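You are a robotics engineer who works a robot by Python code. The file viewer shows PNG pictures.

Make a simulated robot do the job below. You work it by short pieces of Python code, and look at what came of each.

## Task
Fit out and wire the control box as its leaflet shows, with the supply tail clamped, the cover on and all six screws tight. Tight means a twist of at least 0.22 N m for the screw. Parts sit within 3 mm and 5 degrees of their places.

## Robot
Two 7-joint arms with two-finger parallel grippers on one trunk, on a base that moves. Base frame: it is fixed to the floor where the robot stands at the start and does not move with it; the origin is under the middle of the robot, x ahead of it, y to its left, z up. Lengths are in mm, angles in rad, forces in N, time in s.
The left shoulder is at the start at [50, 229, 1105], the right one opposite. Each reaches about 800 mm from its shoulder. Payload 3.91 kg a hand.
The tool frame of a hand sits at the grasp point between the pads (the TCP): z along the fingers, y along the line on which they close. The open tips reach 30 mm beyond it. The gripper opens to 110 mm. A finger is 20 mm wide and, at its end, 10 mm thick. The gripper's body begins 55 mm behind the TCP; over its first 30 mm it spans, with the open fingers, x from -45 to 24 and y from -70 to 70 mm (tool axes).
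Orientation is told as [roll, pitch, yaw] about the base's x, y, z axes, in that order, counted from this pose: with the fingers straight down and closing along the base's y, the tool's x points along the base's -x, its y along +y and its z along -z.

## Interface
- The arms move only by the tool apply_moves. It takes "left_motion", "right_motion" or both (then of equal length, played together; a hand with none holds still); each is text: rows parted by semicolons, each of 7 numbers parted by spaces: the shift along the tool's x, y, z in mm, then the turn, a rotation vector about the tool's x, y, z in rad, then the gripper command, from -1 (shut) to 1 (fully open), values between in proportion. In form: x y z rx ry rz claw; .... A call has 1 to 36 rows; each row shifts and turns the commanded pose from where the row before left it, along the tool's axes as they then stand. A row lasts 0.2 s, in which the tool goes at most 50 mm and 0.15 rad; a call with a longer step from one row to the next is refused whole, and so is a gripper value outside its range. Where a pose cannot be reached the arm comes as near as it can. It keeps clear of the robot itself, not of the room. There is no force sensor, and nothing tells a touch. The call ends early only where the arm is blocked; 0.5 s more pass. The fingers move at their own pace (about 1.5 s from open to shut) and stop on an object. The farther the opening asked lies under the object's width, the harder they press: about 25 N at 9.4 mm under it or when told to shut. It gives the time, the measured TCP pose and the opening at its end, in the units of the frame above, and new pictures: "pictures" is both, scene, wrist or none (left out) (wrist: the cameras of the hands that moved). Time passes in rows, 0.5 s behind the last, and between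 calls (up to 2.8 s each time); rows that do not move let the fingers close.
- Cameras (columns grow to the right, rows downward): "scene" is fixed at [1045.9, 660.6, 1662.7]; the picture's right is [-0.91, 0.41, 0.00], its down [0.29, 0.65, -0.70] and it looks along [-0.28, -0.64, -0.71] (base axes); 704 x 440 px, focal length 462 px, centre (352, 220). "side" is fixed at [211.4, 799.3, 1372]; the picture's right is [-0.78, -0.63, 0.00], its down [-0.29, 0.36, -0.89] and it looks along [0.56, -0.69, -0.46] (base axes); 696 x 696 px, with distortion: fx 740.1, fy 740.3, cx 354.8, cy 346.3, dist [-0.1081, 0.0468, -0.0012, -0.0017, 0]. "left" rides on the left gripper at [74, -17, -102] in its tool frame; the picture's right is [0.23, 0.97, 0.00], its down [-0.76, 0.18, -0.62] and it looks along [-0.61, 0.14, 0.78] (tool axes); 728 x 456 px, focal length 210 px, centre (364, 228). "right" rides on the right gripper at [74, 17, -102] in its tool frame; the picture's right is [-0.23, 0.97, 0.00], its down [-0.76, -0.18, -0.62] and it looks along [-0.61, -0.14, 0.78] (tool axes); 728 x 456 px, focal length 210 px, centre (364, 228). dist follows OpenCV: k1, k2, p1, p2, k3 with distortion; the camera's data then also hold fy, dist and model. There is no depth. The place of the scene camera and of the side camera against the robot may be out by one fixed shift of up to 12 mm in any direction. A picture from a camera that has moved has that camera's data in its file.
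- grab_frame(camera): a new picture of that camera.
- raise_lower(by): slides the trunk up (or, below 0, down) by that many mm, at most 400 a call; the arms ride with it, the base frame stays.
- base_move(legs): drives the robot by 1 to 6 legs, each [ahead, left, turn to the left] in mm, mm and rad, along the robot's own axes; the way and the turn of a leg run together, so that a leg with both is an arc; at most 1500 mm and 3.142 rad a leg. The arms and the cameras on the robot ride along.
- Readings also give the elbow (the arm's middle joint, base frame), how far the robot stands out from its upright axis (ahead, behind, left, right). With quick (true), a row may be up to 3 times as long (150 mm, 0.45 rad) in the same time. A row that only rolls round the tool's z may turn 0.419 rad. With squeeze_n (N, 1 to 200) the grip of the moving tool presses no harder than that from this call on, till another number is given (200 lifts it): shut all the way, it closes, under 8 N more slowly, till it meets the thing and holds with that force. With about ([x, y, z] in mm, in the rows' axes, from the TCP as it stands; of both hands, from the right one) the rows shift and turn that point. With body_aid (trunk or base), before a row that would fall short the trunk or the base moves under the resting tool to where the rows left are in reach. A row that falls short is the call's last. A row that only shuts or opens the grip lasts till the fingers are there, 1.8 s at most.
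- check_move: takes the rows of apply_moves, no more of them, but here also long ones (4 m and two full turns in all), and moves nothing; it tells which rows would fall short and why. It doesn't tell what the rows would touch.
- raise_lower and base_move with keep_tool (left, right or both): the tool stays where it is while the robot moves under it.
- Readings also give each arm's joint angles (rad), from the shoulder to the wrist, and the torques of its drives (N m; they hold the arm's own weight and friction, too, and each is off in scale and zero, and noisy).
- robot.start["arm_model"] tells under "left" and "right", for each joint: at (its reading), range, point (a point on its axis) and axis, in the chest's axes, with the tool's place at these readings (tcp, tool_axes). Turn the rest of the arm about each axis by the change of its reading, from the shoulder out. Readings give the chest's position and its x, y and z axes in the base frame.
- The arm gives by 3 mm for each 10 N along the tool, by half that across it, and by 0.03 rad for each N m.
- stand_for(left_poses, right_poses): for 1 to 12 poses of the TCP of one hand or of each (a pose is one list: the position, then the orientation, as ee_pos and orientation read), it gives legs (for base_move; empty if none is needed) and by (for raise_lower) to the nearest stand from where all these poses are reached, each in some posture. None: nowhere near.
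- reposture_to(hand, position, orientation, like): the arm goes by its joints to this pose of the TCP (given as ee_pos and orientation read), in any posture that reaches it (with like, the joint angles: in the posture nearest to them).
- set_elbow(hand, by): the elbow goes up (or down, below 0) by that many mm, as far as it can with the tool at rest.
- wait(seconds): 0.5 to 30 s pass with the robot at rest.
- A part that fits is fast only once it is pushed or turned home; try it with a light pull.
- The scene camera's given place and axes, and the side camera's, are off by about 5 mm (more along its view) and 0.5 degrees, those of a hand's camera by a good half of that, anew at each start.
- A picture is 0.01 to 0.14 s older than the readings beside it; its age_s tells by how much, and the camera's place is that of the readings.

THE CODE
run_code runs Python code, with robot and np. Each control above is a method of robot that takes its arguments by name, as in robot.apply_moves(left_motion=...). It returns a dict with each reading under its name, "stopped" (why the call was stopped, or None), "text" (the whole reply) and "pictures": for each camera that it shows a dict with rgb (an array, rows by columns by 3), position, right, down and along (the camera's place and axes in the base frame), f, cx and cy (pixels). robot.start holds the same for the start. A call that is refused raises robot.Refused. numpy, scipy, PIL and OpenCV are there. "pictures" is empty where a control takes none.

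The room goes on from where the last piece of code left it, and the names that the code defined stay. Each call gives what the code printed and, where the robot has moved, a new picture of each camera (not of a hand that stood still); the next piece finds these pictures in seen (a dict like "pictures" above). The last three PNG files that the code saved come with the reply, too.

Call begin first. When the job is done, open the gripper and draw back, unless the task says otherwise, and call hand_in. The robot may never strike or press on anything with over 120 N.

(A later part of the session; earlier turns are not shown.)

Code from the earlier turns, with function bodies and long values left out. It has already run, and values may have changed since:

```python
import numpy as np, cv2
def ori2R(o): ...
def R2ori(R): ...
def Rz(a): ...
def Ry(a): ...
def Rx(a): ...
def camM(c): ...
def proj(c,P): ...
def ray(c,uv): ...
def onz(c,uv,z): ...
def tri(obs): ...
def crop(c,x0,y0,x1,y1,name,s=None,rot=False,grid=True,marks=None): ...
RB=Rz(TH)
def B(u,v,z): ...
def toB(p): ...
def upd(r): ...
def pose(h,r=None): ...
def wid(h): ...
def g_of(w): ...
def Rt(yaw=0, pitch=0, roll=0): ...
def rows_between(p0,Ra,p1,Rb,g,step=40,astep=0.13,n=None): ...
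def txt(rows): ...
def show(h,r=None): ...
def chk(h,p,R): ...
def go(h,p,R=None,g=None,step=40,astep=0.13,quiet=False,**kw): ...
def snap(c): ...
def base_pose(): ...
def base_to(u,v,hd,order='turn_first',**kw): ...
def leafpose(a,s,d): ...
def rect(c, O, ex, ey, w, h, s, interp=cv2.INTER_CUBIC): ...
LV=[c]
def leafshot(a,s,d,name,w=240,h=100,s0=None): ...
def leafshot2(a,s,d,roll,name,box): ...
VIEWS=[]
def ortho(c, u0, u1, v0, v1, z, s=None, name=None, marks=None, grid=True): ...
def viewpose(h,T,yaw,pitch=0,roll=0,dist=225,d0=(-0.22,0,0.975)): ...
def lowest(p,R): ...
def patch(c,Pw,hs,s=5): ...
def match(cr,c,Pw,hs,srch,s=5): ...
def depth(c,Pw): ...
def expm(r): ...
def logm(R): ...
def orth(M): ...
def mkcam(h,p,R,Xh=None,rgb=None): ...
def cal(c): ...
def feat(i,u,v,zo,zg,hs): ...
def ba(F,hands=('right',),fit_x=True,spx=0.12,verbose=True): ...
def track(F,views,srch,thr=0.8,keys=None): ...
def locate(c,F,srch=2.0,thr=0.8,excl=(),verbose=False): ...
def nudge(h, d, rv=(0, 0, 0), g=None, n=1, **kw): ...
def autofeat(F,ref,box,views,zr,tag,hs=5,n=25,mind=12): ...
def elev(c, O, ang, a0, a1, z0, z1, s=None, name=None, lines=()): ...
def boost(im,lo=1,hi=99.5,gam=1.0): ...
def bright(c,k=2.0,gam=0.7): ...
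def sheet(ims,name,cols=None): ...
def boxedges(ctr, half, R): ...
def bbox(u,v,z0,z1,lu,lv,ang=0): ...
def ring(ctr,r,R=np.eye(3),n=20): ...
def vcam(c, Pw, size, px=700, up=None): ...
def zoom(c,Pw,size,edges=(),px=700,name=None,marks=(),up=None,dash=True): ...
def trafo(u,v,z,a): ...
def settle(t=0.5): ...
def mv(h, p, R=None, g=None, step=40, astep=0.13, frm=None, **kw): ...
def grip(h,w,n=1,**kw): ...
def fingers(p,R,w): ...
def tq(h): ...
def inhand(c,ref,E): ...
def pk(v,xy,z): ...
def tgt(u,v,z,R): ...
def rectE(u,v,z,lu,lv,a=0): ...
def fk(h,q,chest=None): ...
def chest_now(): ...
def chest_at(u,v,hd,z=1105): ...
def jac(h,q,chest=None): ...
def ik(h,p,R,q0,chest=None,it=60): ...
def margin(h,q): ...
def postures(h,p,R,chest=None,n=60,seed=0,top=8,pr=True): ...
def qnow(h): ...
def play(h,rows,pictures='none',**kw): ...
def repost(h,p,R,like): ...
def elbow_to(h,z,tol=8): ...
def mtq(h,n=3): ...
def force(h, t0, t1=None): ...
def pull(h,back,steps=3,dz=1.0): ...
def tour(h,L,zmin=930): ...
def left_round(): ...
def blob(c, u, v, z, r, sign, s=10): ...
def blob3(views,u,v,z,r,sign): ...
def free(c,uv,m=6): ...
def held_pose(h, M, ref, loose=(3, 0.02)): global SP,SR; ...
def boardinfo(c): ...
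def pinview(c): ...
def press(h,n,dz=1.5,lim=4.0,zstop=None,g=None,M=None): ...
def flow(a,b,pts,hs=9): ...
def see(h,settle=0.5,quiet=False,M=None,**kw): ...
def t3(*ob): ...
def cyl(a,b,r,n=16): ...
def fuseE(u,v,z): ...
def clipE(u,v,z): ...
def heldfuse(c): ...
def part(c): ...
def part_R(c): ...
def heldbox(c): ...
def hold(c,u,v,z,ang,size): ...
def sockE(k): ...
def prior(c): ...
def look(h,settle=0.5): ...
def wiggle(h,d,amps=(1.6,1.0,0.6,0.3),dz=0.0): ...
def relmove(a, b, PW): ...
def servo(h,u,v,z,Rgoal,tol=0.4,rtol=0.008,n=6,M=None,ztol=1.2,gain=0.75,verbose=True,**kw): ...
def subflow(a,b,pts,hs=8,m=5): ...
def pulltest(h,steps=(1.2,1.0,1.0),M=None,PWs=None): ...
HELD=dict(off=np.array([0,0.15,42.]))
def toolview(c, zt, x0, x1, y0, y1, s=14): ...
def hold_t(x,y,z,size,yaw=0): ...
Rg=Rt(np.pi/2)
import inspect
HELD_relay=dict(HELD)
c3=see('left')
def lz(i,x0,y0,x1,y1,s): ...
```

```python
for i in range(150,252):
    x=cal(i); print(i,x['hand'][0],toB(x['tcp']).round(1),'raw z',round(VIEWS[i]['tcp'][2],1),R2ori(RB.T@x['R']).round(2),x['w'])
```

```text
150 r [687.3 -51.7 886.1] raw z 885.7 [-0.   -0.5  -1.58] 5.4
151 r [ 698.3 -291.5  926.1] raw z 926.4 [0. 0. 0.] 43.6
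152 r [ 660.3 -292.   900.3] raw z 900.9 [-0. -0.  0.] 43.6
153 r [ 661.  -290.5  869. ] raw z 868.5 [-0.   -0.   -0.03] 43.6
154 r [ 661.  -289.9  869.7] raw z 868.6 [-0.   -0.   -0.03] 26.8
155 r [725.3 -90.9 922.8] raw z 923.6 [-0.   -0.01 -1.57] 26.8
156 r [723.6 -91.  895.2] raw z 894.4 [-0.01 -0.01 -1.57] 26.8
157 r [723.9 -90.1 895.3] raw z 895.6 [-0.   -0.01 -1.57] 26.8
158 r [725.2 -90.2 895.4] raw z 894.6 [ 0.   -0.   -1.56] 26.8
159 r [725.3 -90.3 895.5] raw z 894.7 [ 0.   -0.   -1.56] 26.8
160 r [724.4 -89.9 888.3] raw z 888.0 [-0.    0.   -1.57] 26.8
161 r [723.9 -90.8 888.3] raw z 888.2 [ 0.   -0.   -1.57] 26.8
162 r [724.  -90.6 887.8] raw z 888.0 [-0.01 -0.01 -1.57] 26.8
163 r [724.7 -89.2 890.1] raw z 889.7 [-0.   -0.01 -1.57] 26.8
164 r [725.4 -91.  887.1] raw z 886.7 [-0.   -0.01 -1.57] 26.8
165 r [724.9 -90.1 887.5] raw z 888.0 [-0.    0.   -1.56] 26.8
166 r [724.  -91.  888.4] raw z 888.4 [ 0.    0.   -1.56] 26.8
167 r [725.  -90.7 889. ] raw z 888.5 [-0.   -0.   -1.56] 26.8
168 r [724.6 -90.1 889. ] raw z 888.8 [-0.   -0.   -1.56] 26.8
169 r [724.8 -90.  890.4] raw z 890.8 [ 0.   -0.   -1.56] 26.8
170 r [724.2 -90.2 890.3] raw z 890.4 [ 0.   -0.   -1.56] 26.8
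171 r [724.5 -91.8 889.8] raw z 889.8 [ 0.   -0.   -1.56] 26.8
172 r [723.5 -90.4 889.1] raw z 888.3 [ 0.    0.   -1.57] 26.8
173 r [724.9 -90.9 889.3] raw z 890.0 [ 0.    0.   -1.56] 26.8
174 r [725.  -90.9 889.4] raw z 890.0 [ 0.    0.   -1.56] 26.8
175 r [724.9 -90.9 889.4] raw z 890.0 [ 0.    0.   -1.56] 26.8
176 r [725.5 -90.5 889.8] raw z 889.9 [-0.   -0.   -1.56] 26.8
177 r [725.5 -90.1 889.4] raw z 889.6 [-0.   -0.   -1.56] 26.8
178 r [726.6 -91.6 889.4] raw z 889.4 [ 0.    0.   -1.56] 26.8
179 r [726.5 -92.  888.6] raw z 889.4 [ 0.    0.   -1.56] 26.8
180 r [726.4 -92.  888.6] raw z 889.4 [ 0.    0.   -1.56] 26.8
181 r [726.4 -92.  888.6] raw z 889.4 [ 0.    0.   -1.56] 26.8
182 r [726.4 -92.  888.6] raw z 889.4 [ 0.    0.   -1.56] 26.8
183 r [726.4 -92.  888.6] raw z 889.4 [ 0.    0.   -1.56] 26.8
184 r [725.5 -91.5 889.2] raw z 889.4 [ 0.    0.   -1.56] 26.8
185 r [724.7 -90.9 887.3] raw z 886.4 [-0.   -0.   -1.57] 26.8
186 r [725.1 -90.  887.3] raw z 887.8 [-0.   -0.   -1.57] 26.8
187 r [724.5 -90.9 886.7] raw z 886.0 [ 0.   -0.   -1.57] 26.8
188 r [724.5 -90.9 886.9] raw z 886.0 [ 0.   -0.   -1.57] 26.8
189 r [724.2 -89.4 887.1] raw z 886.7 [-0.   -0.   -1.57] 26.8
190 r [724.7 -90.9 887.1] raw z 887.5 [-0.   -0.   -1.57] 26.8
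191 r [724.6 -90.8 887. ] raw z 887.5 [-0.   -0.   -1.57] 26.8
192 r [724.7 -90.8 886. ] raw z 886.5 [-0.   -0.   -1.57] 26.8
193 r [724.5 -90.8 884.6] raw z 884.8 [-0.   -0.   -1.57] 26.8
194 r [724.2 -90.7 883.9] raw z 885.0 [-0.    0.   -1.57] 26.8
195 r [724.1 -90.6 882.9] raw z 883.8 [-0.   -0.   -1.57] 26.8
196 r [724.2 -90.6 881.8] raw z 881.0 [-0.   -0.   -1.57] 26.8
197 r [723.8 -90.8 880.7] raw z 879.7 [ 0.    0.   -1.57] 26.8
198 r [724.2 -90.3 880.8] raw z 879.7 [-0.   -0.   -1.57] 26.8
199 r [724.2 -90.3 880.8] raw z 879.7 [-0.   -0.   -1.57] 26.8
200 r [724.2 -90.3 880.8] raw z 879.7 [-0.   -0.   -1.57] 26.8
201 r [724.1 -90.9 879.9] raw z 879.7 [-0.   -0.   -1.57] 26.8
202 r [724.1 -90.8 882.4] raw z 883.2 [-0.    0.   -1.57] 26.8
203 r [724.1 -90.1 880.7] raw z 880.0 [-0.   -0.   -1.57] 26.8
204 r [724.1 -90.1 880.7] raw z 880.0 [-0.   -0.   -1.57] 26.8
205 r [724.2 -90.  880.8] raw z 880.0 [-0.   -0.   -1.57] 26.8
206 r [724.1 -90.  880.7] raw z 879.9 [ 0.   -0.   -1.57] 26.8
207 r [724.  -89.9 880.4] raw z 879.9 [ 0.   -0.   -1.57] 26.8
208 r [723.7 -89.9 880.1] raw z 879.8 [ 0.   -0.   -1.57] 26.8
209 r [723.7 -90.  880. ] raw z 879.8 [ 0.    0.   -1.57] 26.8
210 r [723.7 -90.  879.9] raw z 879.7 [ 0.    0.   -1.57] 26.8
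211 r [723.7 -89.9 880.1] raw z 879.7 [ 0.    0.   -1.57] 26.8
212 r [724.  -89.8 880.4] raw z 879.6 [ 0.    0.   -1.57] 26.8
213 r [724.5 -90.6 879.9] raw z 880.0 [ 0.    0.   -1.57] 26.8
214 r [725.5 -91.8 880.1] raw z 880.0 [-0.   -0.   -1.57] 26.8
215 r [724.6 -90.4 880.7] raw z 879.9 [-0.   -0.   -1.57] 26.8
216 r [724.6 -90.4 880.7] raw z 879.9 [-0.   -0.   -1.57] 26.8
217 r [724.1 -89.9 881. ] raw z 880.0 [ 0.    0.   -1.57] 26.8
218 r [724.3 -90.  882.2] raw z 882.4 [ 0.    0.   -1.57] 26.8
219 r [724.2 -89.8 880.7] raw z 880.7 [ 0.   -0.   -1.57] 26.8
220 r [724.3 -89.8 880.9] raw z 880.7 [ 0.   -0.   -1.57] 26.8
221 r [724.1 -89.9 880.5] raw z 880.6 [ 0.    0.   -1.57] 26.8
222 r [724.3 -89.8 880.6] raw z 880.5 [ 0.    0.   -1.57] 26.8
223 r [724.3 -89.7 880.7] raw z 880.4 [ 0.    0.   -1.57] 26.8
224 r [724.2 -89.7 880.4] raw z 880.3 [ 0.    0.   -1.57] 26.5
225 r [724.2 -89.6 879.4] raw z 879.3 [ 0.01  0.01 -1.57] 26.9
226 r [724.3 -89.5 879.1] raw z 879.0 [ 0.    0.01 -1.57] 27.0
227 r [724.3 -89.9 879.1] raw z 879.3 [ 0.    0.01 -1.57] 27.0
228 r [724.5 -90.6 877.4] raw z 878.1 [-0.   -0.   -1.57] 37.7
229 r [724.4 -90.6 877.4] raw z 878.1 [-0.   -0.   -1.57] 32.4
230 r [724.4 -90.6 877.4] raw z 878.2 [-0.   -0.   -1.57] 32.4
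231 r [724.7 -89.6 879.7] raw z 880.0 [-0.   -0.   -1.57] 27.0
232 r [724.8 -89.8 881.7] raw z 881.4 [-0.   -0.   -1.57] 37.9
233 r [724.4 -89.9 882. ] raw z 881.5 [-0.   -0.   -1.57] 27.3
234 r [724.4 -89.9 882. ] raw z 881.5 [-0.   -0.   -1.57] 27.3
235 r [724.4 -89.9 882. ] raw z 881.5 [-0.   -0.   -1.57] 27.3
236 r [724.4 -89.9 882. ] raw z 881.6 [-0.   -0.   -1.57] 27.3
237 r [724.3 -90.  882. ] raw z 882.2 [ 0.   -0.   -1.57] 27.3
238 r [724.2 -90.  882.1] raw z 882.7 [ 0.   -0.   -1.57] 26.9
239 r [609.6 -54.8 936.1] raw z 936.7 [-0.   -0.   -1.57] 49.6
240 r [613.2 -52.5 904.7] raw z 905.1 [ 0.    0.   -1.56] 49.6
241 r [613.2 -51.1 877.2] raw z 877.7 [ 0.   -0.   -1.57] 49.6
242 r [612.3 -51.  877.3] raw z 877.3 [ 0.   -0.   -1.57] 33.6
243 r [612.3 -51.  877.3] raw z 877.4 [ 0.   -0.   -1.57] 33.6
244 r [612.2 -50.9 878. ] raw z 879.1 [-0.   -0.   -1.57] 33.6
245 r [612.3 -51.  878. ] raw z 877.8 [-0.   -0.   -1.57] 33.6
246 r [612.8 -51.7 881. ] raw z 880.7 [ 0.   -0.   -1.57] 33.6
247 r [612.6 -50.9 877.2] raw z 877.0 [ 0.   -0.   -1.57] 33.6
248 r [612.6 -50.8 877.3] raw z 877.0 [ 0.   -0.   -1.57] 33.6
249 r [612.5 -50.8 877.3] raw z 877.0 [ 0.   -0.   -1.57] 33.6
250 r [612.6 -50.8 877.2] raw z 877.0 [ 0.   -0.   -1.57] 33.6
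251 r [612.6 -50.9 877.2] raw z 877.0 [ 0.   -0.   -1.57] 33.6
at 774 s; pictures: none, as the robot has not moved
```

```python
def trif(ref,Pw,views,hs=6,srch=2.5,thr=0.8,verbose=True):
    cr=cal(ref); Pw=np.array(Pw,float); uv=proj(cr,Pw)[0]
    for it in range(3):
        Q=onz(cr,uv,Pw[2]); ob=[(cr,uv)]; used=[ref]
        for i in views:
            if i==ref: continue
            cc=cal(i)
            if depth(cc,Q)<30 or not free(cc,proj(cc,Q)[0],4): continue
            m,sc=match(cr,cc,Q,hs,srch)
            if m is not None and sc>thr: ob.append((cc,m)); used.append(i)
        if len(ob)<2: print('too few'); return None
        Pw,e=tri(ob)
    if verbose: print(toB(Pw).round(2),used,np.round(e,2))
    return Pw
trif(345,B(724.5,-89.5,868),[239,240,241,288,298,299,303,305,316,325,336,337,344])
trif(354,B(724.5,-89.5,868),[353,355,356])
trif(346,B(724.5,-52.2,868),[347,348,351,352,353,355,356,354])
sheet([ortho(bright(cal(i)),700,750,-110,-70,868,s=8) for i in (239,240,288,298,305,336,345,354)],'a.png',cols=4)
```

```text
[724.57 -89.56 868.05] [345, 239, 240, 241, 288, 298, 299, 303, 305, 316, 325, 336, 337, 344] [0.07 0.08 0.04 0.11 0.12 0.03 0.03 0.04 0.05 0.02 0.02 0.1  0.07 0.1 ]
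[724.47 -89.51 868.11] [354, 353, 356] [0.03 0.04 0.04]
[724.61 -52.35 868.15] [346, 347, 348, 351, 352, 353, 355, 356] [0.09 0.11 0.03 0.11 0.05 0.06 0.12 0.09]
at 774 s; pictures: a.png
```

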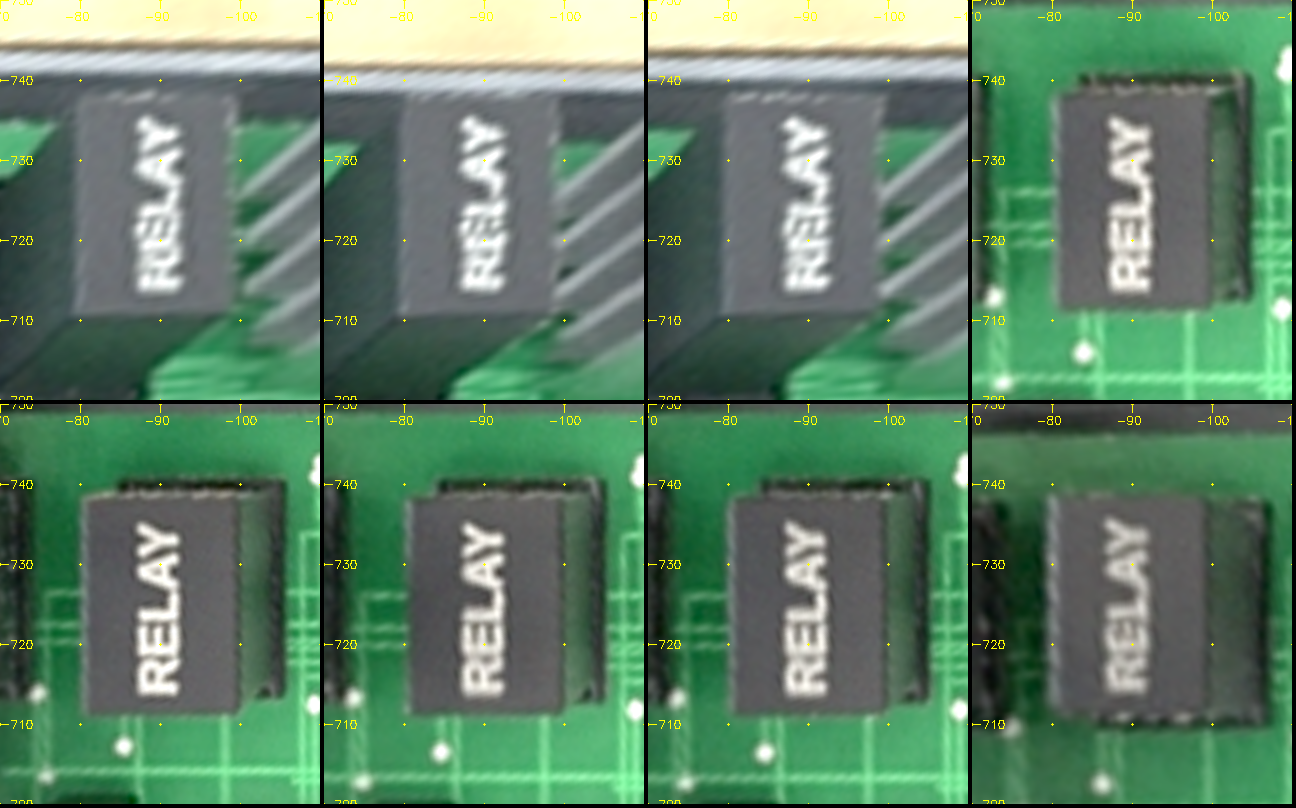

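```python
grip('left',0)
mv('left',B(724.55,-52.3,925),Rg,frm=c3); c=see('left')
HELD.clear(); HELD.update(off=np.array([0,0,30.]),Rp=np.diag([1,-1,-1.]),size=(20,20,1))
mv('left',B(724.55,-52.3,903),Rg,frm=c); c=see('left')
c=press('left',12,dz=3.0,lim=21)
settle(2.0)
nudge('left',(0,0,30)); 
grip('left',38); c=see('left')
mv('left',B(724.55,-52.3,883),Rg,frm=c); c=see('left')
print(grip('left',0)); c=see('left')
HELD.clear(); HELD.update(HELD_relay)
ok=pulltest('left',(1.0,1,1,.8)); print(ok); c=see('left')
```

```text
view 357 tcp [725.33 -51.37 924.87] ori [-0.0046  0.0009  1.5702] w 0.0 lm 13/14 med 0.08 dev [-0.82 -0.59  0.35]
view 358 tcp [722.87 -51.86 902.95] ori [-0.0041  0.0001  1.5702] w 0.0 lm 12/12 med 0.12 dev [-0.19  0.4   0.73]
cmd -3.0 lag 0.1 part [723.89 -52.38 870.17] ori [-0.005  0.     1.57 ] F [-0.1 -0.4  0.4] w 0.0
cmd -6.0 lag 2.9 part [723.56 -52.3  870.  ] ori [-0.005  0.001  1.57 ] F [-2.2  2.7  5.5] w 0.0
cmd -9.0 lag 5.9 part [723.59 -52.33 869.98] ori [-0.003 -0.     1.57 ] F [-3.5  3.2 11.1] w 0.0
cmd -12.0 lag 8.8 part [723.54 -52.36 869.92] ori [-0.007  0.001  1.571] F [-1.9  3.  16.7] w 0.0
cmd -15.0 lag 11.8 part [723.55 -52.37 869.94] ori [-0.008  0.001  1.571] F [-4.7  5.1 22.7] w 0.0
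cmd -18.0 lag 14.9 part [723.56 -52.36 869.95] ori [-0.009  0.001  1.571] F [-4.7  5.2 27.7] w 0.0
cmd -21.0 lag 17.7 part [723.57 -52.39 869.84] ori [-0.007  0.     1.571] F [-7.6  6.8 33.9] w 0.0
cmd -24.0 lag 20.8 part [723.59 -52.4  869.9 ] ori [-0.008  0.     1.571] F [-6.7  7.4 38.7] w 0.0
cmd -27.0 lag 23.8 part [723.52 -52.38 869.9 ] ori [-0.012  0.001  1.571] F [-3.3  5.2 41.3] w 0.0
view 369 tcp [724.47 -52.   905.85] ori [-0.0058 -0.0013  1.5709] w 38.2 lm 10/10 med 0.09 dev [-1.11  0.4   0.27]
view 370 tcp [723.73 -52.57 883.14] ori [0.0069 0.0036 1.5705] w 38.2 lm 7/8 med 0.05 dev [-0.68  0.85 -0.05]
27.2
view 371 tcp [724.76 -52.48 883.37] ori [0.0067 0.0031 1.5699] w 27.2 lm 7/8 med 0.12 dev [0.21 0.8  0.05]
  pull 1.0 rise vs tray 0.15 rise read 0.5 bench px [0.7 1.8] Fz -1.7 lm 7/8 med 0.13 dev [ 0.13  0.78 -0.29]
  pull 2.0 rise vs tray 2.54 rise read 2.33 bench px [2.6 3.3] Fz 0.7 lm 7/8 med 0.10 dev [-1.36  1.02  0.27]
False
view 375 tcp [724.68 -52.65 883.26] ori [0.0067 0.0029 1.5698] w 27.2 lm 8/8 med 0.10 dev [-1.01  0.18  0.08]
at 804 s; pictures: scene, left, side
```

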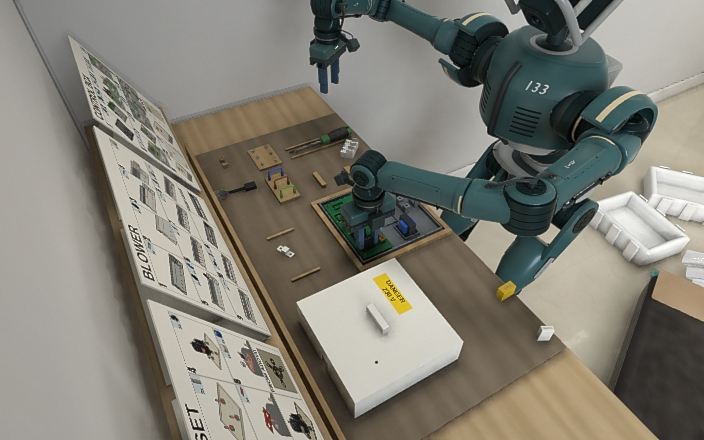

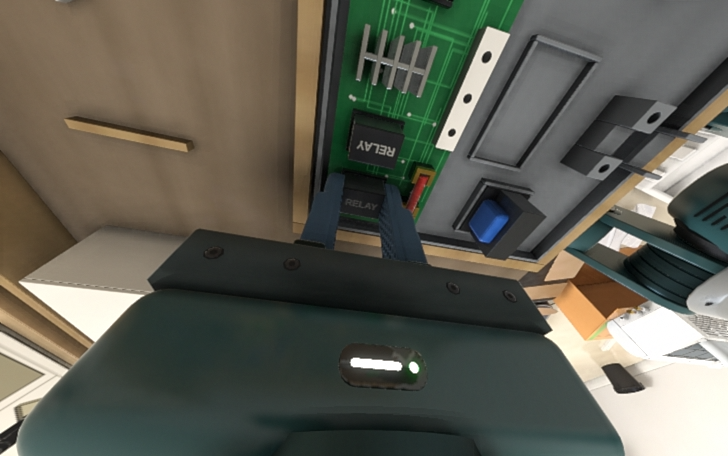

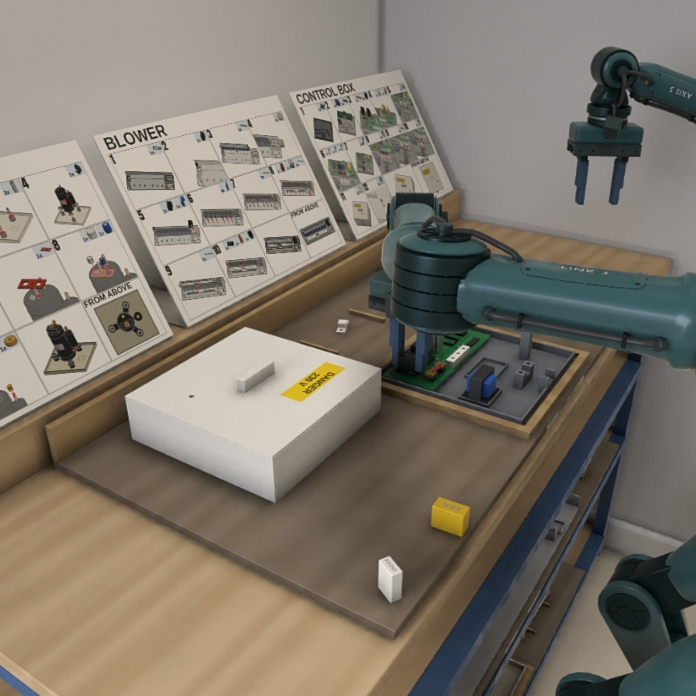

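```python
c=see('left'); hold(c,724.55,-52.3,843.1,0,(28,20,25))
c=press('left',10,dz=2.0,lim=11.5,zstop=841.8)
settle(1.5)
z1=c['tcp'][2]
nudge('left',(0,0,12.0)); c=see('left')
ok=pulltest('left',(1.0,1,1,.8)); print(ok); c=see('left')
```

```text
view 376 tcp [724.68 -52.65 883.26] ori [0.0068 0.0029 1.5698] w 27.2 lm 8/8 med 0.10 dev [-1.    0.19  0.08]
cmd -2.0 lag 1.9 part [724.6  -52.3  842.96] ori [0.005 0.003 1.57 ] F [-1.   0.6  3. ] w 27.2
cmd -4.0 lag 3.8 part [724.71 -52.42 842.89] ori [0.005 0.003 1.57 ] F [0.1 0.6 6.8] w 27.2
cmd -6.0 lag 5.8 part [724.92 -52.58 842.91] ori [0.004 0.003 1.57 ] F [-0.7  1.5 10.3] w 27.2
cmd -8.0 lag 7.7 part [724.89 -52.56 842.79] ori [0.    0.006 1.571] F [ 0.9  0.8 13.2] w 27.2
cmd -10.0 lag 9.6 part [725.02 -52.59 842.75] ori [0.001 0.004 1.571] F [-1.   2.1 17. ] w 27.2
cmd -12.0 lag 11.6 part [725.15 -52.61 842.67] ori [-0.002  0.005  1.571] F [ 0.7  1.3 20.9] w 27.0
view 384 tcp [725.03 -52.88 883.4 ] ori [0.0068 0.0026 1.5695] w 27.0 lm 8/8 med 0.10 dev [-0.98 -0.2   0.5 ]
  pull 1.0 rise vs tray 0.92 rise read 1.37 bench px [0.8 2.2] Fz 0.3 lm 8/8 med 0.10 dev [-0.38  1.07  0.08]
  pull 2.0 rise vs tray 1.72 rise read 1.88 bench px [2. 2.] Fz 0.4 lm 8/8 med 0.13 dev [-0.6   0.38  0.38]
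False
view 388 tcp [724.57 -52.22 883.2 ] ori [0.0062 0.0029 1.5699] w 27.0 lm 8/8 med 0.09 dev [-0.57  0.4   0.17]
at 821 s; pictures: scene, side
```

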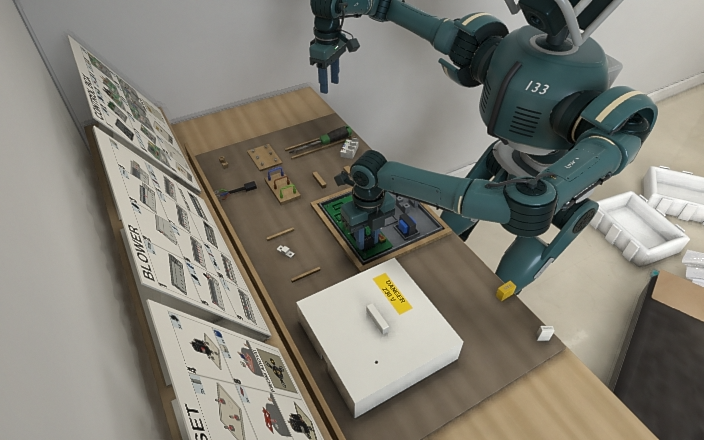

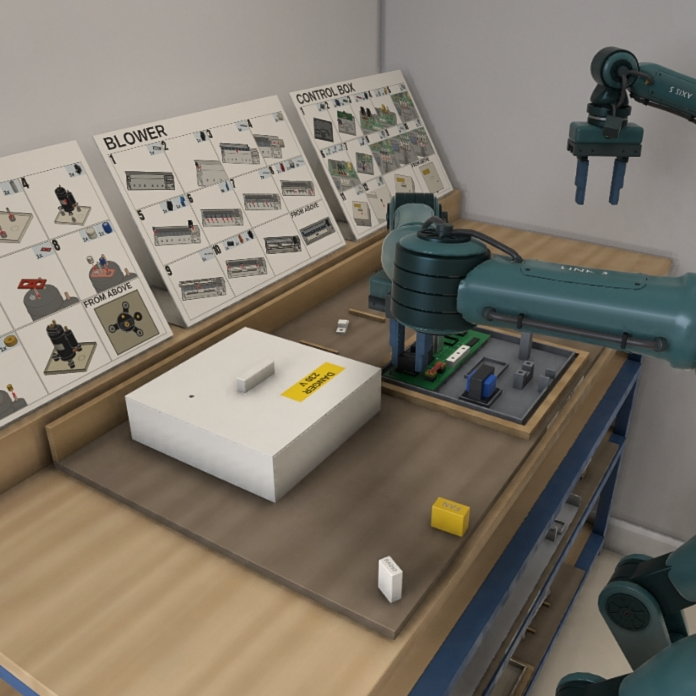

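```python
nudge('left',(0,0,-0.8)); settle()
grip('left',38); c=see('left')
mv('left',B(724.55,-52.3,908),Rg,frm=c); grip('left',0); c=see('left')
HELD.clear(); HELD.update(off=np.array([0,0,30.]),Rp=np.diag([1,-1,-1.]),size=(20,20,1))
mv('left',B(724.55,-89.7,912),Rg,frm=c); c=see('left')
mv('left',B(724.55,-89.7,903),Rg,frm=c); c=see('left')
c=press('left',12,dz=4.0,lim=19)
settle(2.0)
nudge('left',(0,0,30)); 
grip('left',38); c=see('left')
mv('left',B(724.55,-89.7,883),Rg,frm=c); c=see('left')
print(grip('left',0)); c=see('left')
hold(c,724.55,-89.7,843.1,0,(28,20,25))
ok=pulltest('left',(1.0,1,1,.8)); print(ok); c=see('left')
```

```text
view 389 tcp [724.58 -52.22 882.2 ] ori [0.0069 0.0031 1.5696] w 38.1 lm 8/8 med 0.08 dev [-1.24  0.89  0.38]
view 390 tcp [724.42 -53.02 907.65] ori [-0.0042  0.0002  1.5704] w 0.1 lm 12/12 med 0.11 dev [-1.02  0.27  0.7 ]
view 391 tcp [723.74 -89.31 911.16] ori [ 0.0017 -0.0029  1.5749] w 0.1 lm 14/14 med 0.10 dev [-0.34  0.68  0.54]
view 392 tcp [724.69 -89.73 903.75] ori [ 0.0014 -0.0027  1.5745] w 0.1 lm 13/13 med 0.08 dev [-1.05  0.34 -0.17]
cmd -4.0 lag 0.2 part [725.38 -90.05 869.95] ori [ 0.001 -0.002  1.575] F [ 0.7 -1.   0. ] w 0.1
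cmd -8.0 lag 4.2 part [725.24 -90.36 869.99] ori [-0.    -0.     1.575] F [-2.   1.2  7.6] w 0.1
cmd -12.0 lag 8.1 part [725.27 -90.35 869.88] ori [0.    0.001 1.575] F [-5.   3.5 16.1] w 0.1
cmd -16.0 lag 12.1 part [725.25 -90.36 869.83] ori [-0.001  0.     1.575] F [-5.5  4.9 21.4] w 0.1
cmd -20.0 lag 16.2 part [725.23 -90.37 869.96] ori [-0.004 -0.     1.575] F [-6.4  7.4 29.3] w 0.1
cmd -24.0 lag 20.2 part [725.22 -90.38 869.96] ori [-0.006  0.001  1.575] F [-5.9  3.8 35.1] w 0.1
view 400 tcp [724.6  -89.46 910.34] ori [ 0.0014 -0.0037  1.5736] w 38.0 lm 14/14 med 0.08 dev [-0.2   0.29  0.73]
view 401 tcp [724.7  -90.42 883.25] ori [-0.0032  0.0061  1.5681] w 38.0 lm 9/9 med 0.06 dev [-0.09  0.28  0.94]
27.1
view 402 tcp [724.68 -90.37 883.41] ori [-0.0033  0.0059  1.5686] w 27.1 lm 9/9 med 0.09 dev [-0.67  0.28  0.19]
  pull 1.0 rise vs tray 0.21 rise read 0.45 bench px [1.  3.2] Fz -0.8 lm 8/9 med 0.12 dev [-0.79  0.2  -0.06]
  pull 2.0 rise vs tray 0.05 rise read 1.27 bench px [3.2 1.2] Fz -1.6 lm 8/8 med 0.10 dev [-1.21  0.63 -1.05]
  pull 3.0 rise vs tray 0.08 rise read 1.62 bench px [nan 4.4] Fz -2.6 lm 8/8 med 0.11 dev [-1.16  0.67 -1.36]
  pull 3.8 rise vs tray 0.28 rise read 3.06 bench px [nan 2.9] Fz -1.0 lm 8/8 med 0.13 dev [-1.14  1.13 -2.6 ]
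True
view 408 tcp [724.73 -90.35 883.31] ori [-0.0015  0.0067  1.5695] w 27.1 lm 8/9 med 0.07 dev [-1.12 -0.45  0.64]
at 852 s; pictures: scene, left, side
```

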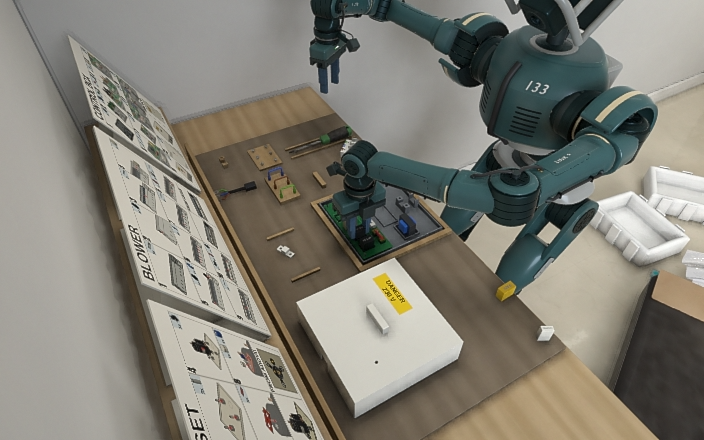

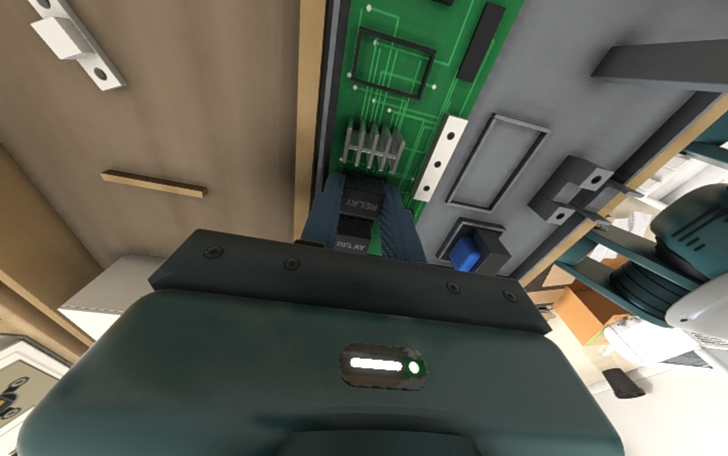

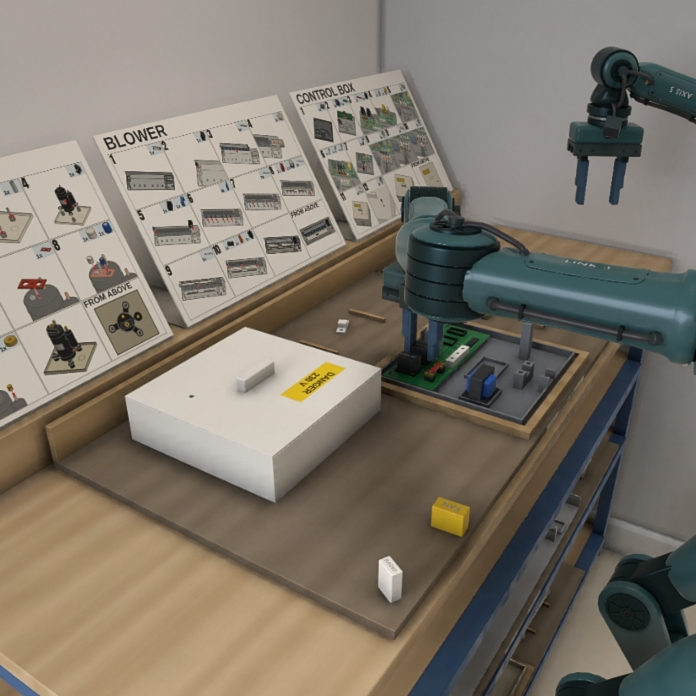

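```python
nudge('left',(0,0,-0.5)); grip('left',38); c=see('left')
nudge('left',(0,0,10)); nudge('left',(0.9,0,-10)); c=see('left')
print(grip('left',0)); c=see('left')
ok=pulltest('left',(1.0,1,1)); print(ok); c=see('left')
```

```text
view 409 tcp [723.96 -89.76 882.36] ori [-0.0017  0.0062  1.5699] w 37.9 lm 8/9 med 0.08 dev [-1.27 -0.24 -0.12]
view 410 tcp [725.97 -89.31 881.84] ori [-0.0011  0.0059  1.5696] w 37.9 lm 8/9 med 0.08 dev [-1.14  0.24  0.69]
27.0
view 411 tcp [725.25 -89.29 882.  ] ori [0.0001 0.0066 1.5696] w 27.0 lm 8/9 med 0.07 dev [-1.32  0.56  0.18]
  pull 1.0 rise vs tray 0.33 rise read 0.4 bench px [0.  0.3] Fz -2.4 lm 8/9 med 0.08 dev [-1.28  0.59  0.1 ]
  pull 2.0 rise vs tray 1.86 rise read 1.63 bench px [3.  1.3] Fz -1.8 lm 7/9 med 0.10 dev [-0.75  0.68  0.4 ]
False
view 415 tcp [725.4  -89.56 881.98] ori [0.0034 0.0066 1.5689] w 27.0 lm 9/9 med 0.08 dev [-0.25  0.82  0.29]
at 864 s; pictures: scene, side
```

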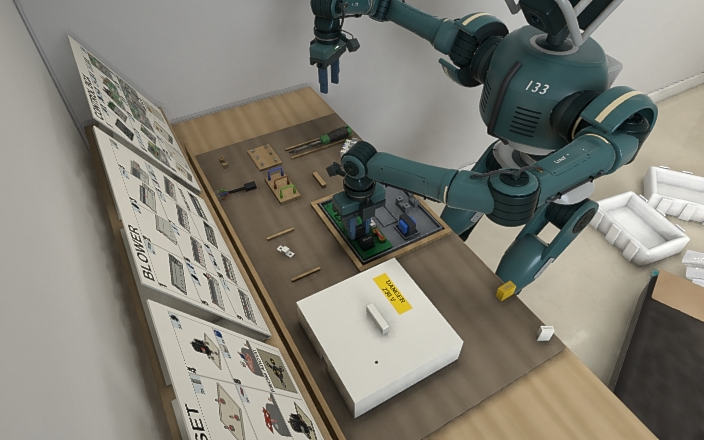

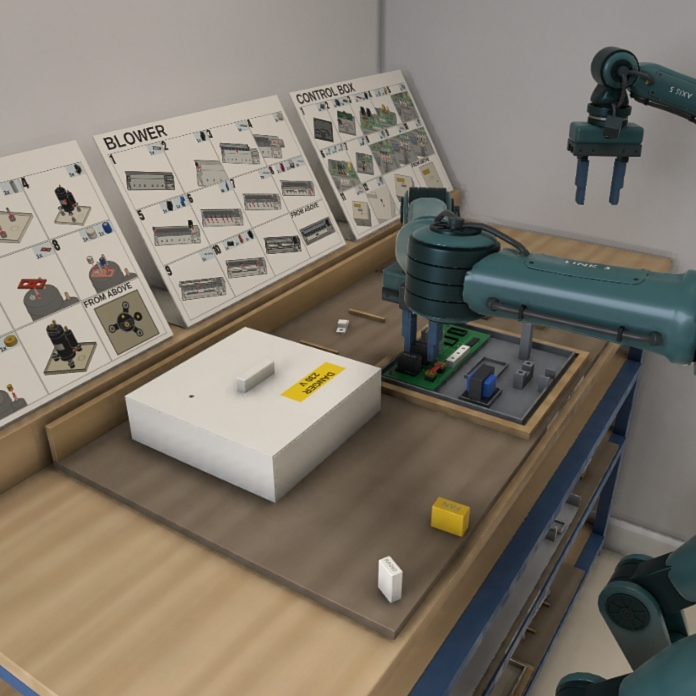

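```python
def flowtab(ids,pts):
    a=cal(ids[0])
    for i in ids[1:]:
        out=[]
        for nm,P_ in pts.items():
            uv=proj(a,B(*P_))[0]
            x,y=int(round(uv[0])),int(round(uv[1])); hs=9; m=7
            g0=cv2.cvtColor(VIEWS[ids[0]]['rgb'],cv2.COLOR_RGB2GRAY); g1=cv2.cvtColor(VIEWS[i]['rgb'],cv2.COLOR_RGB2GRAY)
            if not(hs+m<x<728-hs-m and hs+m<y<456-hs-m): out.append(nm+' out'); continue
            T=cv2.resize(g0[y-hs:y+hs,x-hs:x+hs],None,fx=8,fy=8,interpolation=cv2.INTER_CUBIC); I=cv2.resize(g1[y-hs-m:y+hs+m,x-hs-m:x+hs+m],None,fx=8,fy=8,interpolation=cv2.INTER_CUBIC)
            r=cv2.matchTemplate(I,T,cv2.TM_CCOEFF_NORMED); _,mx,_,loc=cv2.minMaxLoc(r)
            d=np.array(loc)/8-m
            per=proj(a,B(P_[0],P_[1],P_[2]-1))[0]-uv
            out.append('%s (%.1f,%.1f)'%(nm,*d)+('' if i!=ids[1] else '[per mm %.1f,%.1f]'%tuple(per)))
        print(i,VIEWS[i]['tcp'][2],' | '.join(out))
pts=dict(heat=(727,-126.7,875),ysock=(743,-175,847),ph=(680.6,-121.9,852.8),tsock=(651,-152,841),clR=(577.8,-136.9,859),stick=(860,-45,836),strap=(896,-115,836))
flowtab([402,403,404,405,406,407,408],pts)
print()
flowtab([411,412,413,414,415],pts)
print()
pts2=dict(rs1=(739,-42,847),fuse=(686,-60,852),ph=(680.6,-103.9,852.8),tsock=(651,-91,841),trafo=(612,-51,875),stick=(860,-45,836),frame=(773,3,843))
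flowtab([233,234,235,236,237,238],pts2)
```

```text
403 882.8 heat (0.0,0.0)[per mm -0.1,-0.6] | ysock (0.0,0.0)[per mm 0.0,0.3] | ph (0.0,0.0)[per mm -0.4,-0.6] | tsock (0.0,0.0)[per mm -0.8,-0.4] | clR (0.0,0.0)[per mm -1.3,-0.7] | stick (0.0,0.0)[per mm 0.8,-0.6] | strap (0.0,0.0)[per mm 1.7,-0.1]
404 883.2 heat (0.1,-0.1) | ysock (0.1,0.0) | ph (0.0,0.0) | tsock (-0.1,-0.1) | clR (-0.2,-0.4) | stick (2.6,0.0) | strap (0.9,-0.2)
405 883.7 heat (0.1,0.0) | ysock (0.1,0.0) | ph (0.0,0.0) | tsock (0.2,-0.6) | clR (-0.9,-1.2) | stick (-0.5,-1.0) | strap (1.2,-1.1)
406 884.0 heat (0.1,0.0) | ysock (0.1,0.0) | ph (0.0,0.0) | tsock (-0.1,-0.8) | clR (-1.4,-1.5) | stick (1.6,-1.0) | strap (3.0,0.0)
407 885.7 heat (0.1,0.0) | ysock (0.1,0.0) | ph (0.0,0.0) | tsock (-1.4,-1.1) | clR (-3.4,-2.5) | stick (2.4,-2.0) | strap (5.0,-1.0)
408 883.0 heat (0.1,0.0) | ysock (0.1,0.0) | ph (0.0,0.0) | tsock (1.1,-0.1) | clR (0.9,-0.2) | stick (1.1,0.0) | strap (-0.1,-1.1)

412 881.9 heat (0.0,0.0)[per mm -0.1,-0.6] | ysock (0.0,0.0)[per mm -0.0,0.3] | ph (0.0,0.0)[per mm -0.4,-0.6] | tsock (0.0,0.0)[per mm -0.8,-0.4] | clR (0.1,0.0)[per mm -1.3,-0.7] | stick (-0.1,0.0)[per mm 0.8,-0.6] | strap (0.1,0.1)[per mm 1.8,-0.1]
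413 882.3 heat (0.1,0.1) | ysock (0.0,0.5) | ph (-0.2,0.0) | tsock (-0.4,0.1) | clR (-0.9,-0.1) | stick (0.2,0.0) | strap (0.1,0.1)
414 882.7 heat (-0.1,-0.2) | ysock (0.0,1.4) | ph (-1.1,-0.4) | tsock (-1.8,0.1) | clR (-3.1,-0.8) | stick (-0.9,-1.0) | strap (2.2,-0.2)
415 881.3 heat (0.0,0.5) | ysock (-0.1,0.8) | ph (-0.2,0.4) | tsock (-1.9,1.1) | clR (-2.2,0.5) | stick (-1.0,1.0) | strap (-2.1,0.0)

234 881.5 rs1 (0.0,0.0)[per mm -0.0,-0.3] | fuse (0.0,0.0)[per mm 0.4,-0.6] | ph (0.0,0.0)[per mm 0.2,-0.8] | tsock (0.0,0.0)[per mm 0.4,-0.7] | trafo (0.0,0.0)[per mm 1.2,-0.8] | stick (0.1,0.0)[per mm -1.5,0.0] | frame out
235 881.5 rs1 (0.0,0.0) | fuse (0.0,0.0) | ph (0.0,0.0) | tsock (0.0,0.0) | trafo (-0.1,-0.1) | stick (0.2,0.0) | frame out
236 881.6 rs1 (0.0,0.0) | fuse (0.0,0.0) | ph (0.0,0.0) | tsock (0.0,0.0) | trafo (0.0,0.0) | stick (-0.1,0.0) | frame out
237 882.2 rs1 (0.1,0.0) | fuse (0.0,-0.1) | ph (0.0,0.0) | tsock (0.0,-0.1) | trafo (0.0,-0.1) | stick (-1.6,0.0) | frame out
238 882.7 rs1 (0.0,0.0) | fuse (0.0,-0.1) | ph (0.0,-0.1) | tsock (0.0,-0.2) | trafo (-2.6,-3.0) | stick (-2.5,0.0) | frame out
at 864 s; pictures: none, as the robot has not moved
```

```python
def toppress(h,u,v,ztop,R,lag=19,c=None,dwell=1.0):
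    grip(h,0); c=see(h,quiet=True)
    mv(h,B(u,v,ztop+36),R,frm=c); c=see(h,quiet=True); t0=mtq(h,2)
    d=c['tcp'][2]-(ztop+31.8)+lag
    nudge(h,(0,0,-d),n=8); settle(dwell); c=see(h,quiet=True)
    print('  pressed: tip-31.8 at',(toB(c['tcp'])-[0,0,31.8]).round(2),'F',force(h,t0).round(1))
    nudge(h,(0,0,lag+8),n=4); return see(h,quiet=True)
def gentle(h,u,v,z,R,w,sq=4):
    grip(h,w,squeeze_n=200); c=see(h,quiet=True); mv(h,B(u,v,z),R,frm=c); c=see(h,quiet=True); p0=toB(c['tcp'])
    grip(h,0,squeeze_n=sq); settle(1.0); c=see(h,quiet=True); print('  grip',p0.round(2),'->',toB(c['tcp']).round(2),c['w'])
    i0=c['id']; z0=c['tcp'][2]; r0=VIEWS[i0]['tcp'][2]
    nudge(h,(0,0,2.5),n=3); c=see(h,quiet=True); print('  pull 2.5: rise vs board %.2f read %.2f'%(c['tcp'][2]-z0,VIEWS[c['id']]['tcp'][2]-r0)); i1=c['id']
    nudge(h,(0,0,-2.8),n=2); settle(); grip(h,w,squeeze_n=200); c=see(h,quiet=True)
    mv(h,B(u,v,z+25),R,frm=c)
    return i0,i1
nudge('left',(0,0,-0.5)); grip('left',38); c=see('left',quiet=True); mv('left',B(724.55,-89.7,908),Rg,frm=c)
print('relay1 no press'); a=gentle('left',724.6,-89.7,884,Rg,36); flowtab(a,dict(own=(724.6,-89.7,868),**pts))
print('relay1 press'); toppress('left',724.6,-89.7,868.1,Rg); a=gentle('left',724.6,-89.7,884,Rg,36); flowtab(a,dict(own=(724.6,-89.7,868),**pts))
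mv('left',B(724.6,-52.3,910),Rg)
print('relay2 press'); toppress('left',724.6,-52.3,868.1,Rg); a=gentle('left',724.6,-52.3,884,Rg,36); flowtab(a,dict(own=(724.6,-52.3,868),**pts))
```

```text
relay1 no press
  grip [725.17 -90.43 882.64] -> [725.06 -90.5  882.61] 27.6
  pull 2.5: rise vs board 2.83 read 3.60
420 884.5 own (0.0,0.0)[per mm 0.0,-0.8] | heat (-0.1,-2.0)[per mm -0.1,-0.7] | ysock (0.1,0.5)[per mm 0.0,0.3] | ph (-1.1,-1.6)[per mm -0.4,-0.6] | tsock (-2.0,-1.0)[per mm -0.8,-0.4] | clR (-3.4,-1.9)[per mm -1.3,-0.7] | stick (0.9,-2.0)[per mm 0.8,-0.6] | strap (4.8,-0.2)[per mm 1.7,-0.2]
relay1 press
  pressed: tip-31.8 at [724.68 -89.26 868.23] F [-6.   3.7 32.9]
  grip [724.41 -90.61 883.42] -> [724.83 -90.53 883.44] 27.5
  pull 2.5: rise vs board 0.42 read 2.40
429 884.4 own (0.0,0.0)[per mm 0.0,-0.8] | heat (0.1,0.0)[per mm -0.1,-0.7] | ysock (0.0,0.0)[per mm -0.0,0.2] | ph (0.0,-0.1)[per mm -0.4,-0.6] | tsock (-1.2,-0.8)[per mm -0.8,-0.4] | clR (-2.2,-1.5)[per mm -1.3,-0.7] | stick (4.2,-1.0)[per mm 0.8,-0.6] | strap (4.0,-0.1)[per mm 1.7,-0.2]
relay2 press
  pressed: tip-31.8 at [725.72 -53.55 868.12] F [-6.7  3.8 33.8]
  grip [724.1  -52.82 884.38] -> [724.64 -52.61 884.57] 27.6
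  pull 2.5: rise vs board 1.88 read 1.10
438 885.4 own (0.0,0.0)[per mm 0.0,-0.8] | heat (-0.4,0.0)[per mm -0.3,-0.0] | ysock out | ph (-1.1,-0.5)[per mm -0.7,-0.3] | tsock (-2.0,0.2)[per mm -1.2,0.1] | clR (-3.5,-0.8)[per mm -1.9,-0.4] | stick (1.9,-1.0)[per mm 1.0,-0.5] | strap out
at 914 s; pictures: scene, left, side
```

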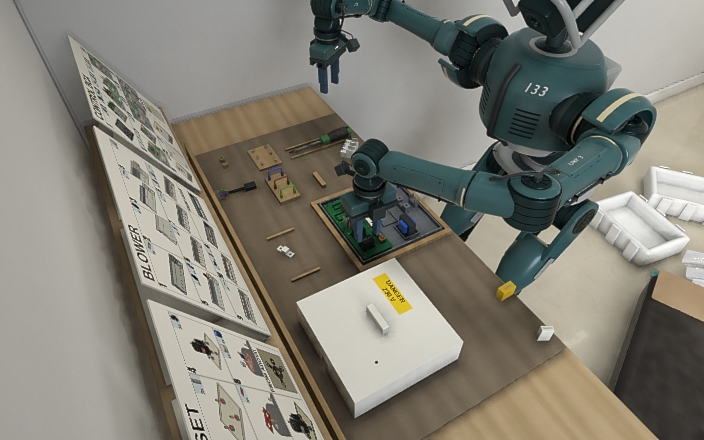

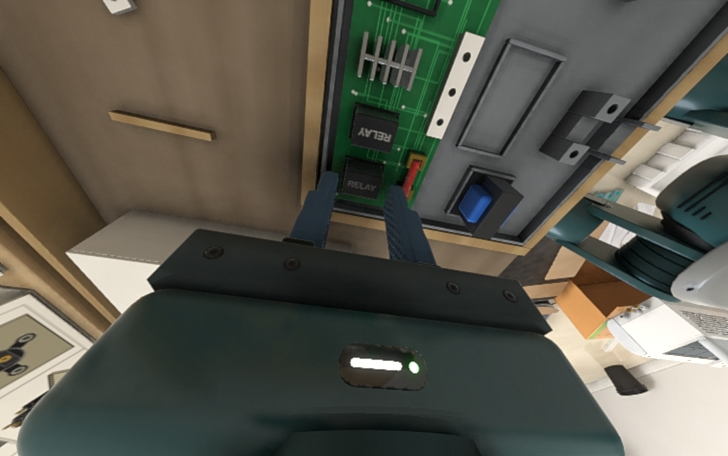

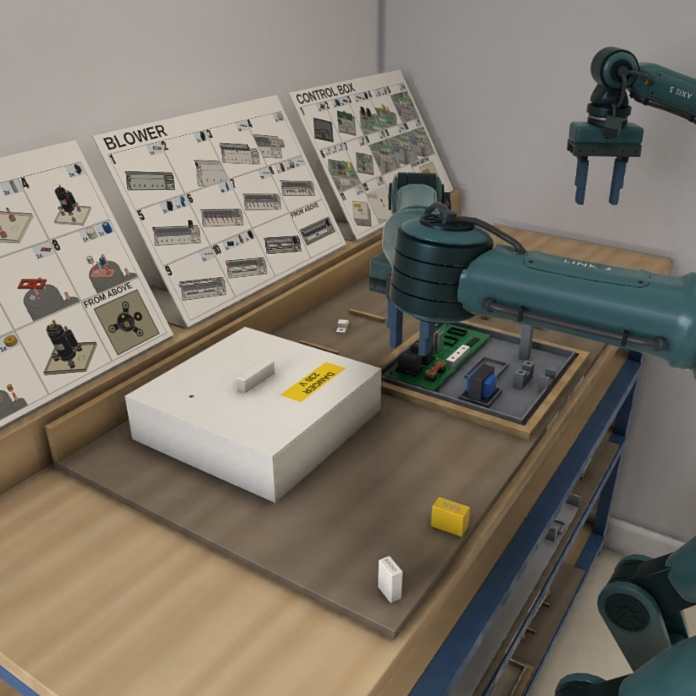

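```python
c=see('left',quiet=True)
mv('left',B(724.6,-52.3,915),Rt(0),g=g_of(28),frm=c); c=see('left')
mv('left',B(724.6,-52.3,902),Rt(0),frm=c); c=see('left')
print(chk('left',B(724.6,-52.3,915),Rt(3.1))['text'][:300])
zoom(c,B(724.55,-52.3,860),90,[bbox(724.55,-52.3,843,868,28,20),fingers(c['tcp']-[0,0,18],c['R'],28)],name='a.png')
```

```text
view 441 tcp [724.58 -51.86 914.04] ori [ 0.002   0.0028 -0.0048] w 27.6 lm 17/19 med 0.14 dev [-0.78  1.    0.64]
view 442 tcp [725.1  -52.13 902.12] ori [ 0.0024  0.0029 -0.0044] w 27.6 lm 15/17 med 0.12 dev [-0.6   0.91  0.2 ]
every row is in reach
at 919 s; pictures: scene, left, side, a.png
```

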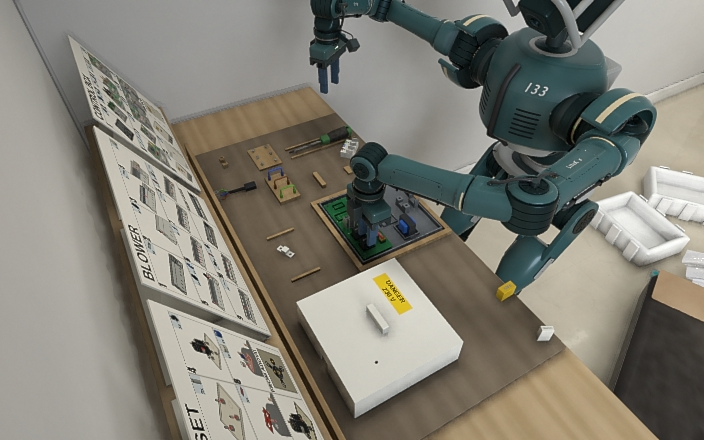

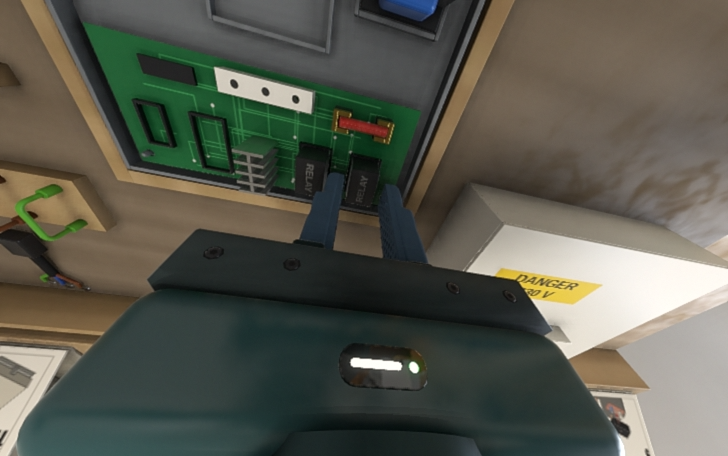

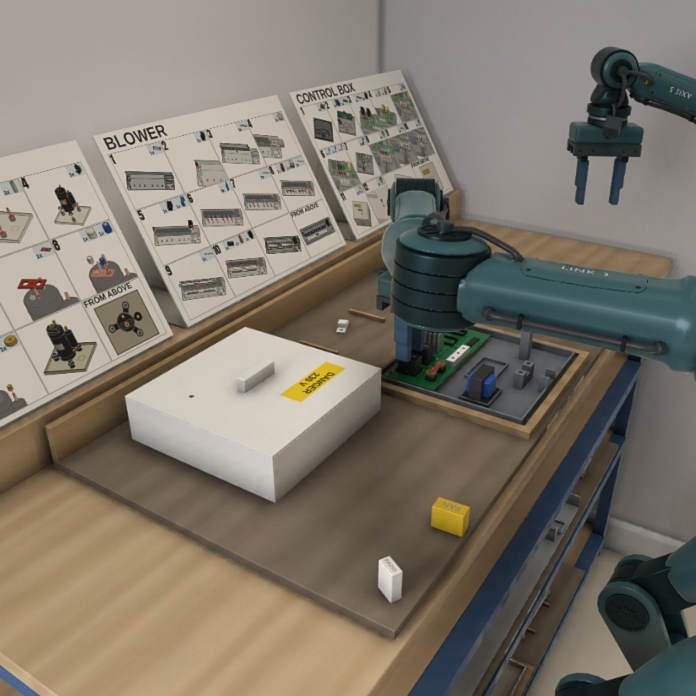

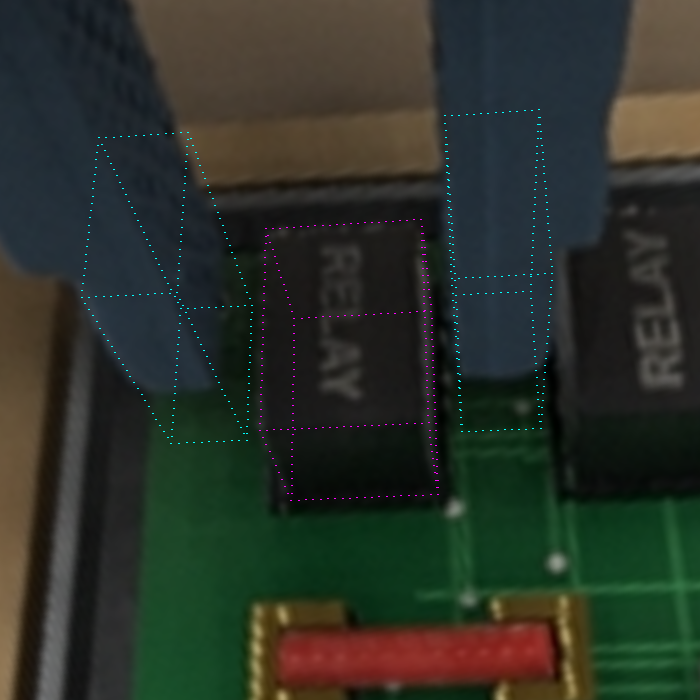

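```python
mv('left',B(724.6,-52.3,886),Rt(0),frm=c); c=see('left')
print(grip('left',0,squeeze_n=12)); settle(); c=see('left')
hold(c,724.6,-52.35,843.1,0,(28,20,25))
nudge('left',(0,0,6),n=3); c=see('left'); nudge('left',(0,0,34),n=2)
mv('left',B(724.6,-52.3,926),Rt(1.57)); Rg2=Rt(np.pi); mv('left',B(724.6,-52.3,926),Rg2); c=see('left')
mv('left',tgt(724.55,-52.2,858,Rg2),Rg2,frm=c)
c=servo('left',724.55,-52.2,849,Rg2)
zoom(c,B(724.55,-52.2,850),70,[heldbox(c),sockE('r1')],name='a.png')
```

```text
view 443 tcp [724.18 -51.6  885.83] ori [-0.0034 -0.0045  0.0035] w 27.6 lm 15/17 med 0.11 dev [-0.81  0.32  0.2 ]
19.3
view 444 tcp [724.31 -51.58 885.88] ori [-0.0041 -0.004   0.0035] w 19.3 lm 14/16 med 0.13 dev [-0.77  0.3   0.14]
view 445 tcp [725.06 -52.13 892.25] ori [-0.0029 -0.0057  0.0036] w 19.3 lm 14/18 med 0.18 dev [ 0.04  0.53 -0.22]
view 446 tcp [722.61 -50.55 926.97] ori [ 0.0026 -0.0031  3.1375] w 19.3 lm 7/7 med 0.18 dev [-0.78  0.48  0.11]
  servo it 1 err [-0.28 -0.16  0.6 ] [-0.0045  0.0011 -0.0041] lm 5/5 med 0.25 dev [-0.65  0.76 -0.09]
at 934 s; pictures: scene, left, side, a.png
```

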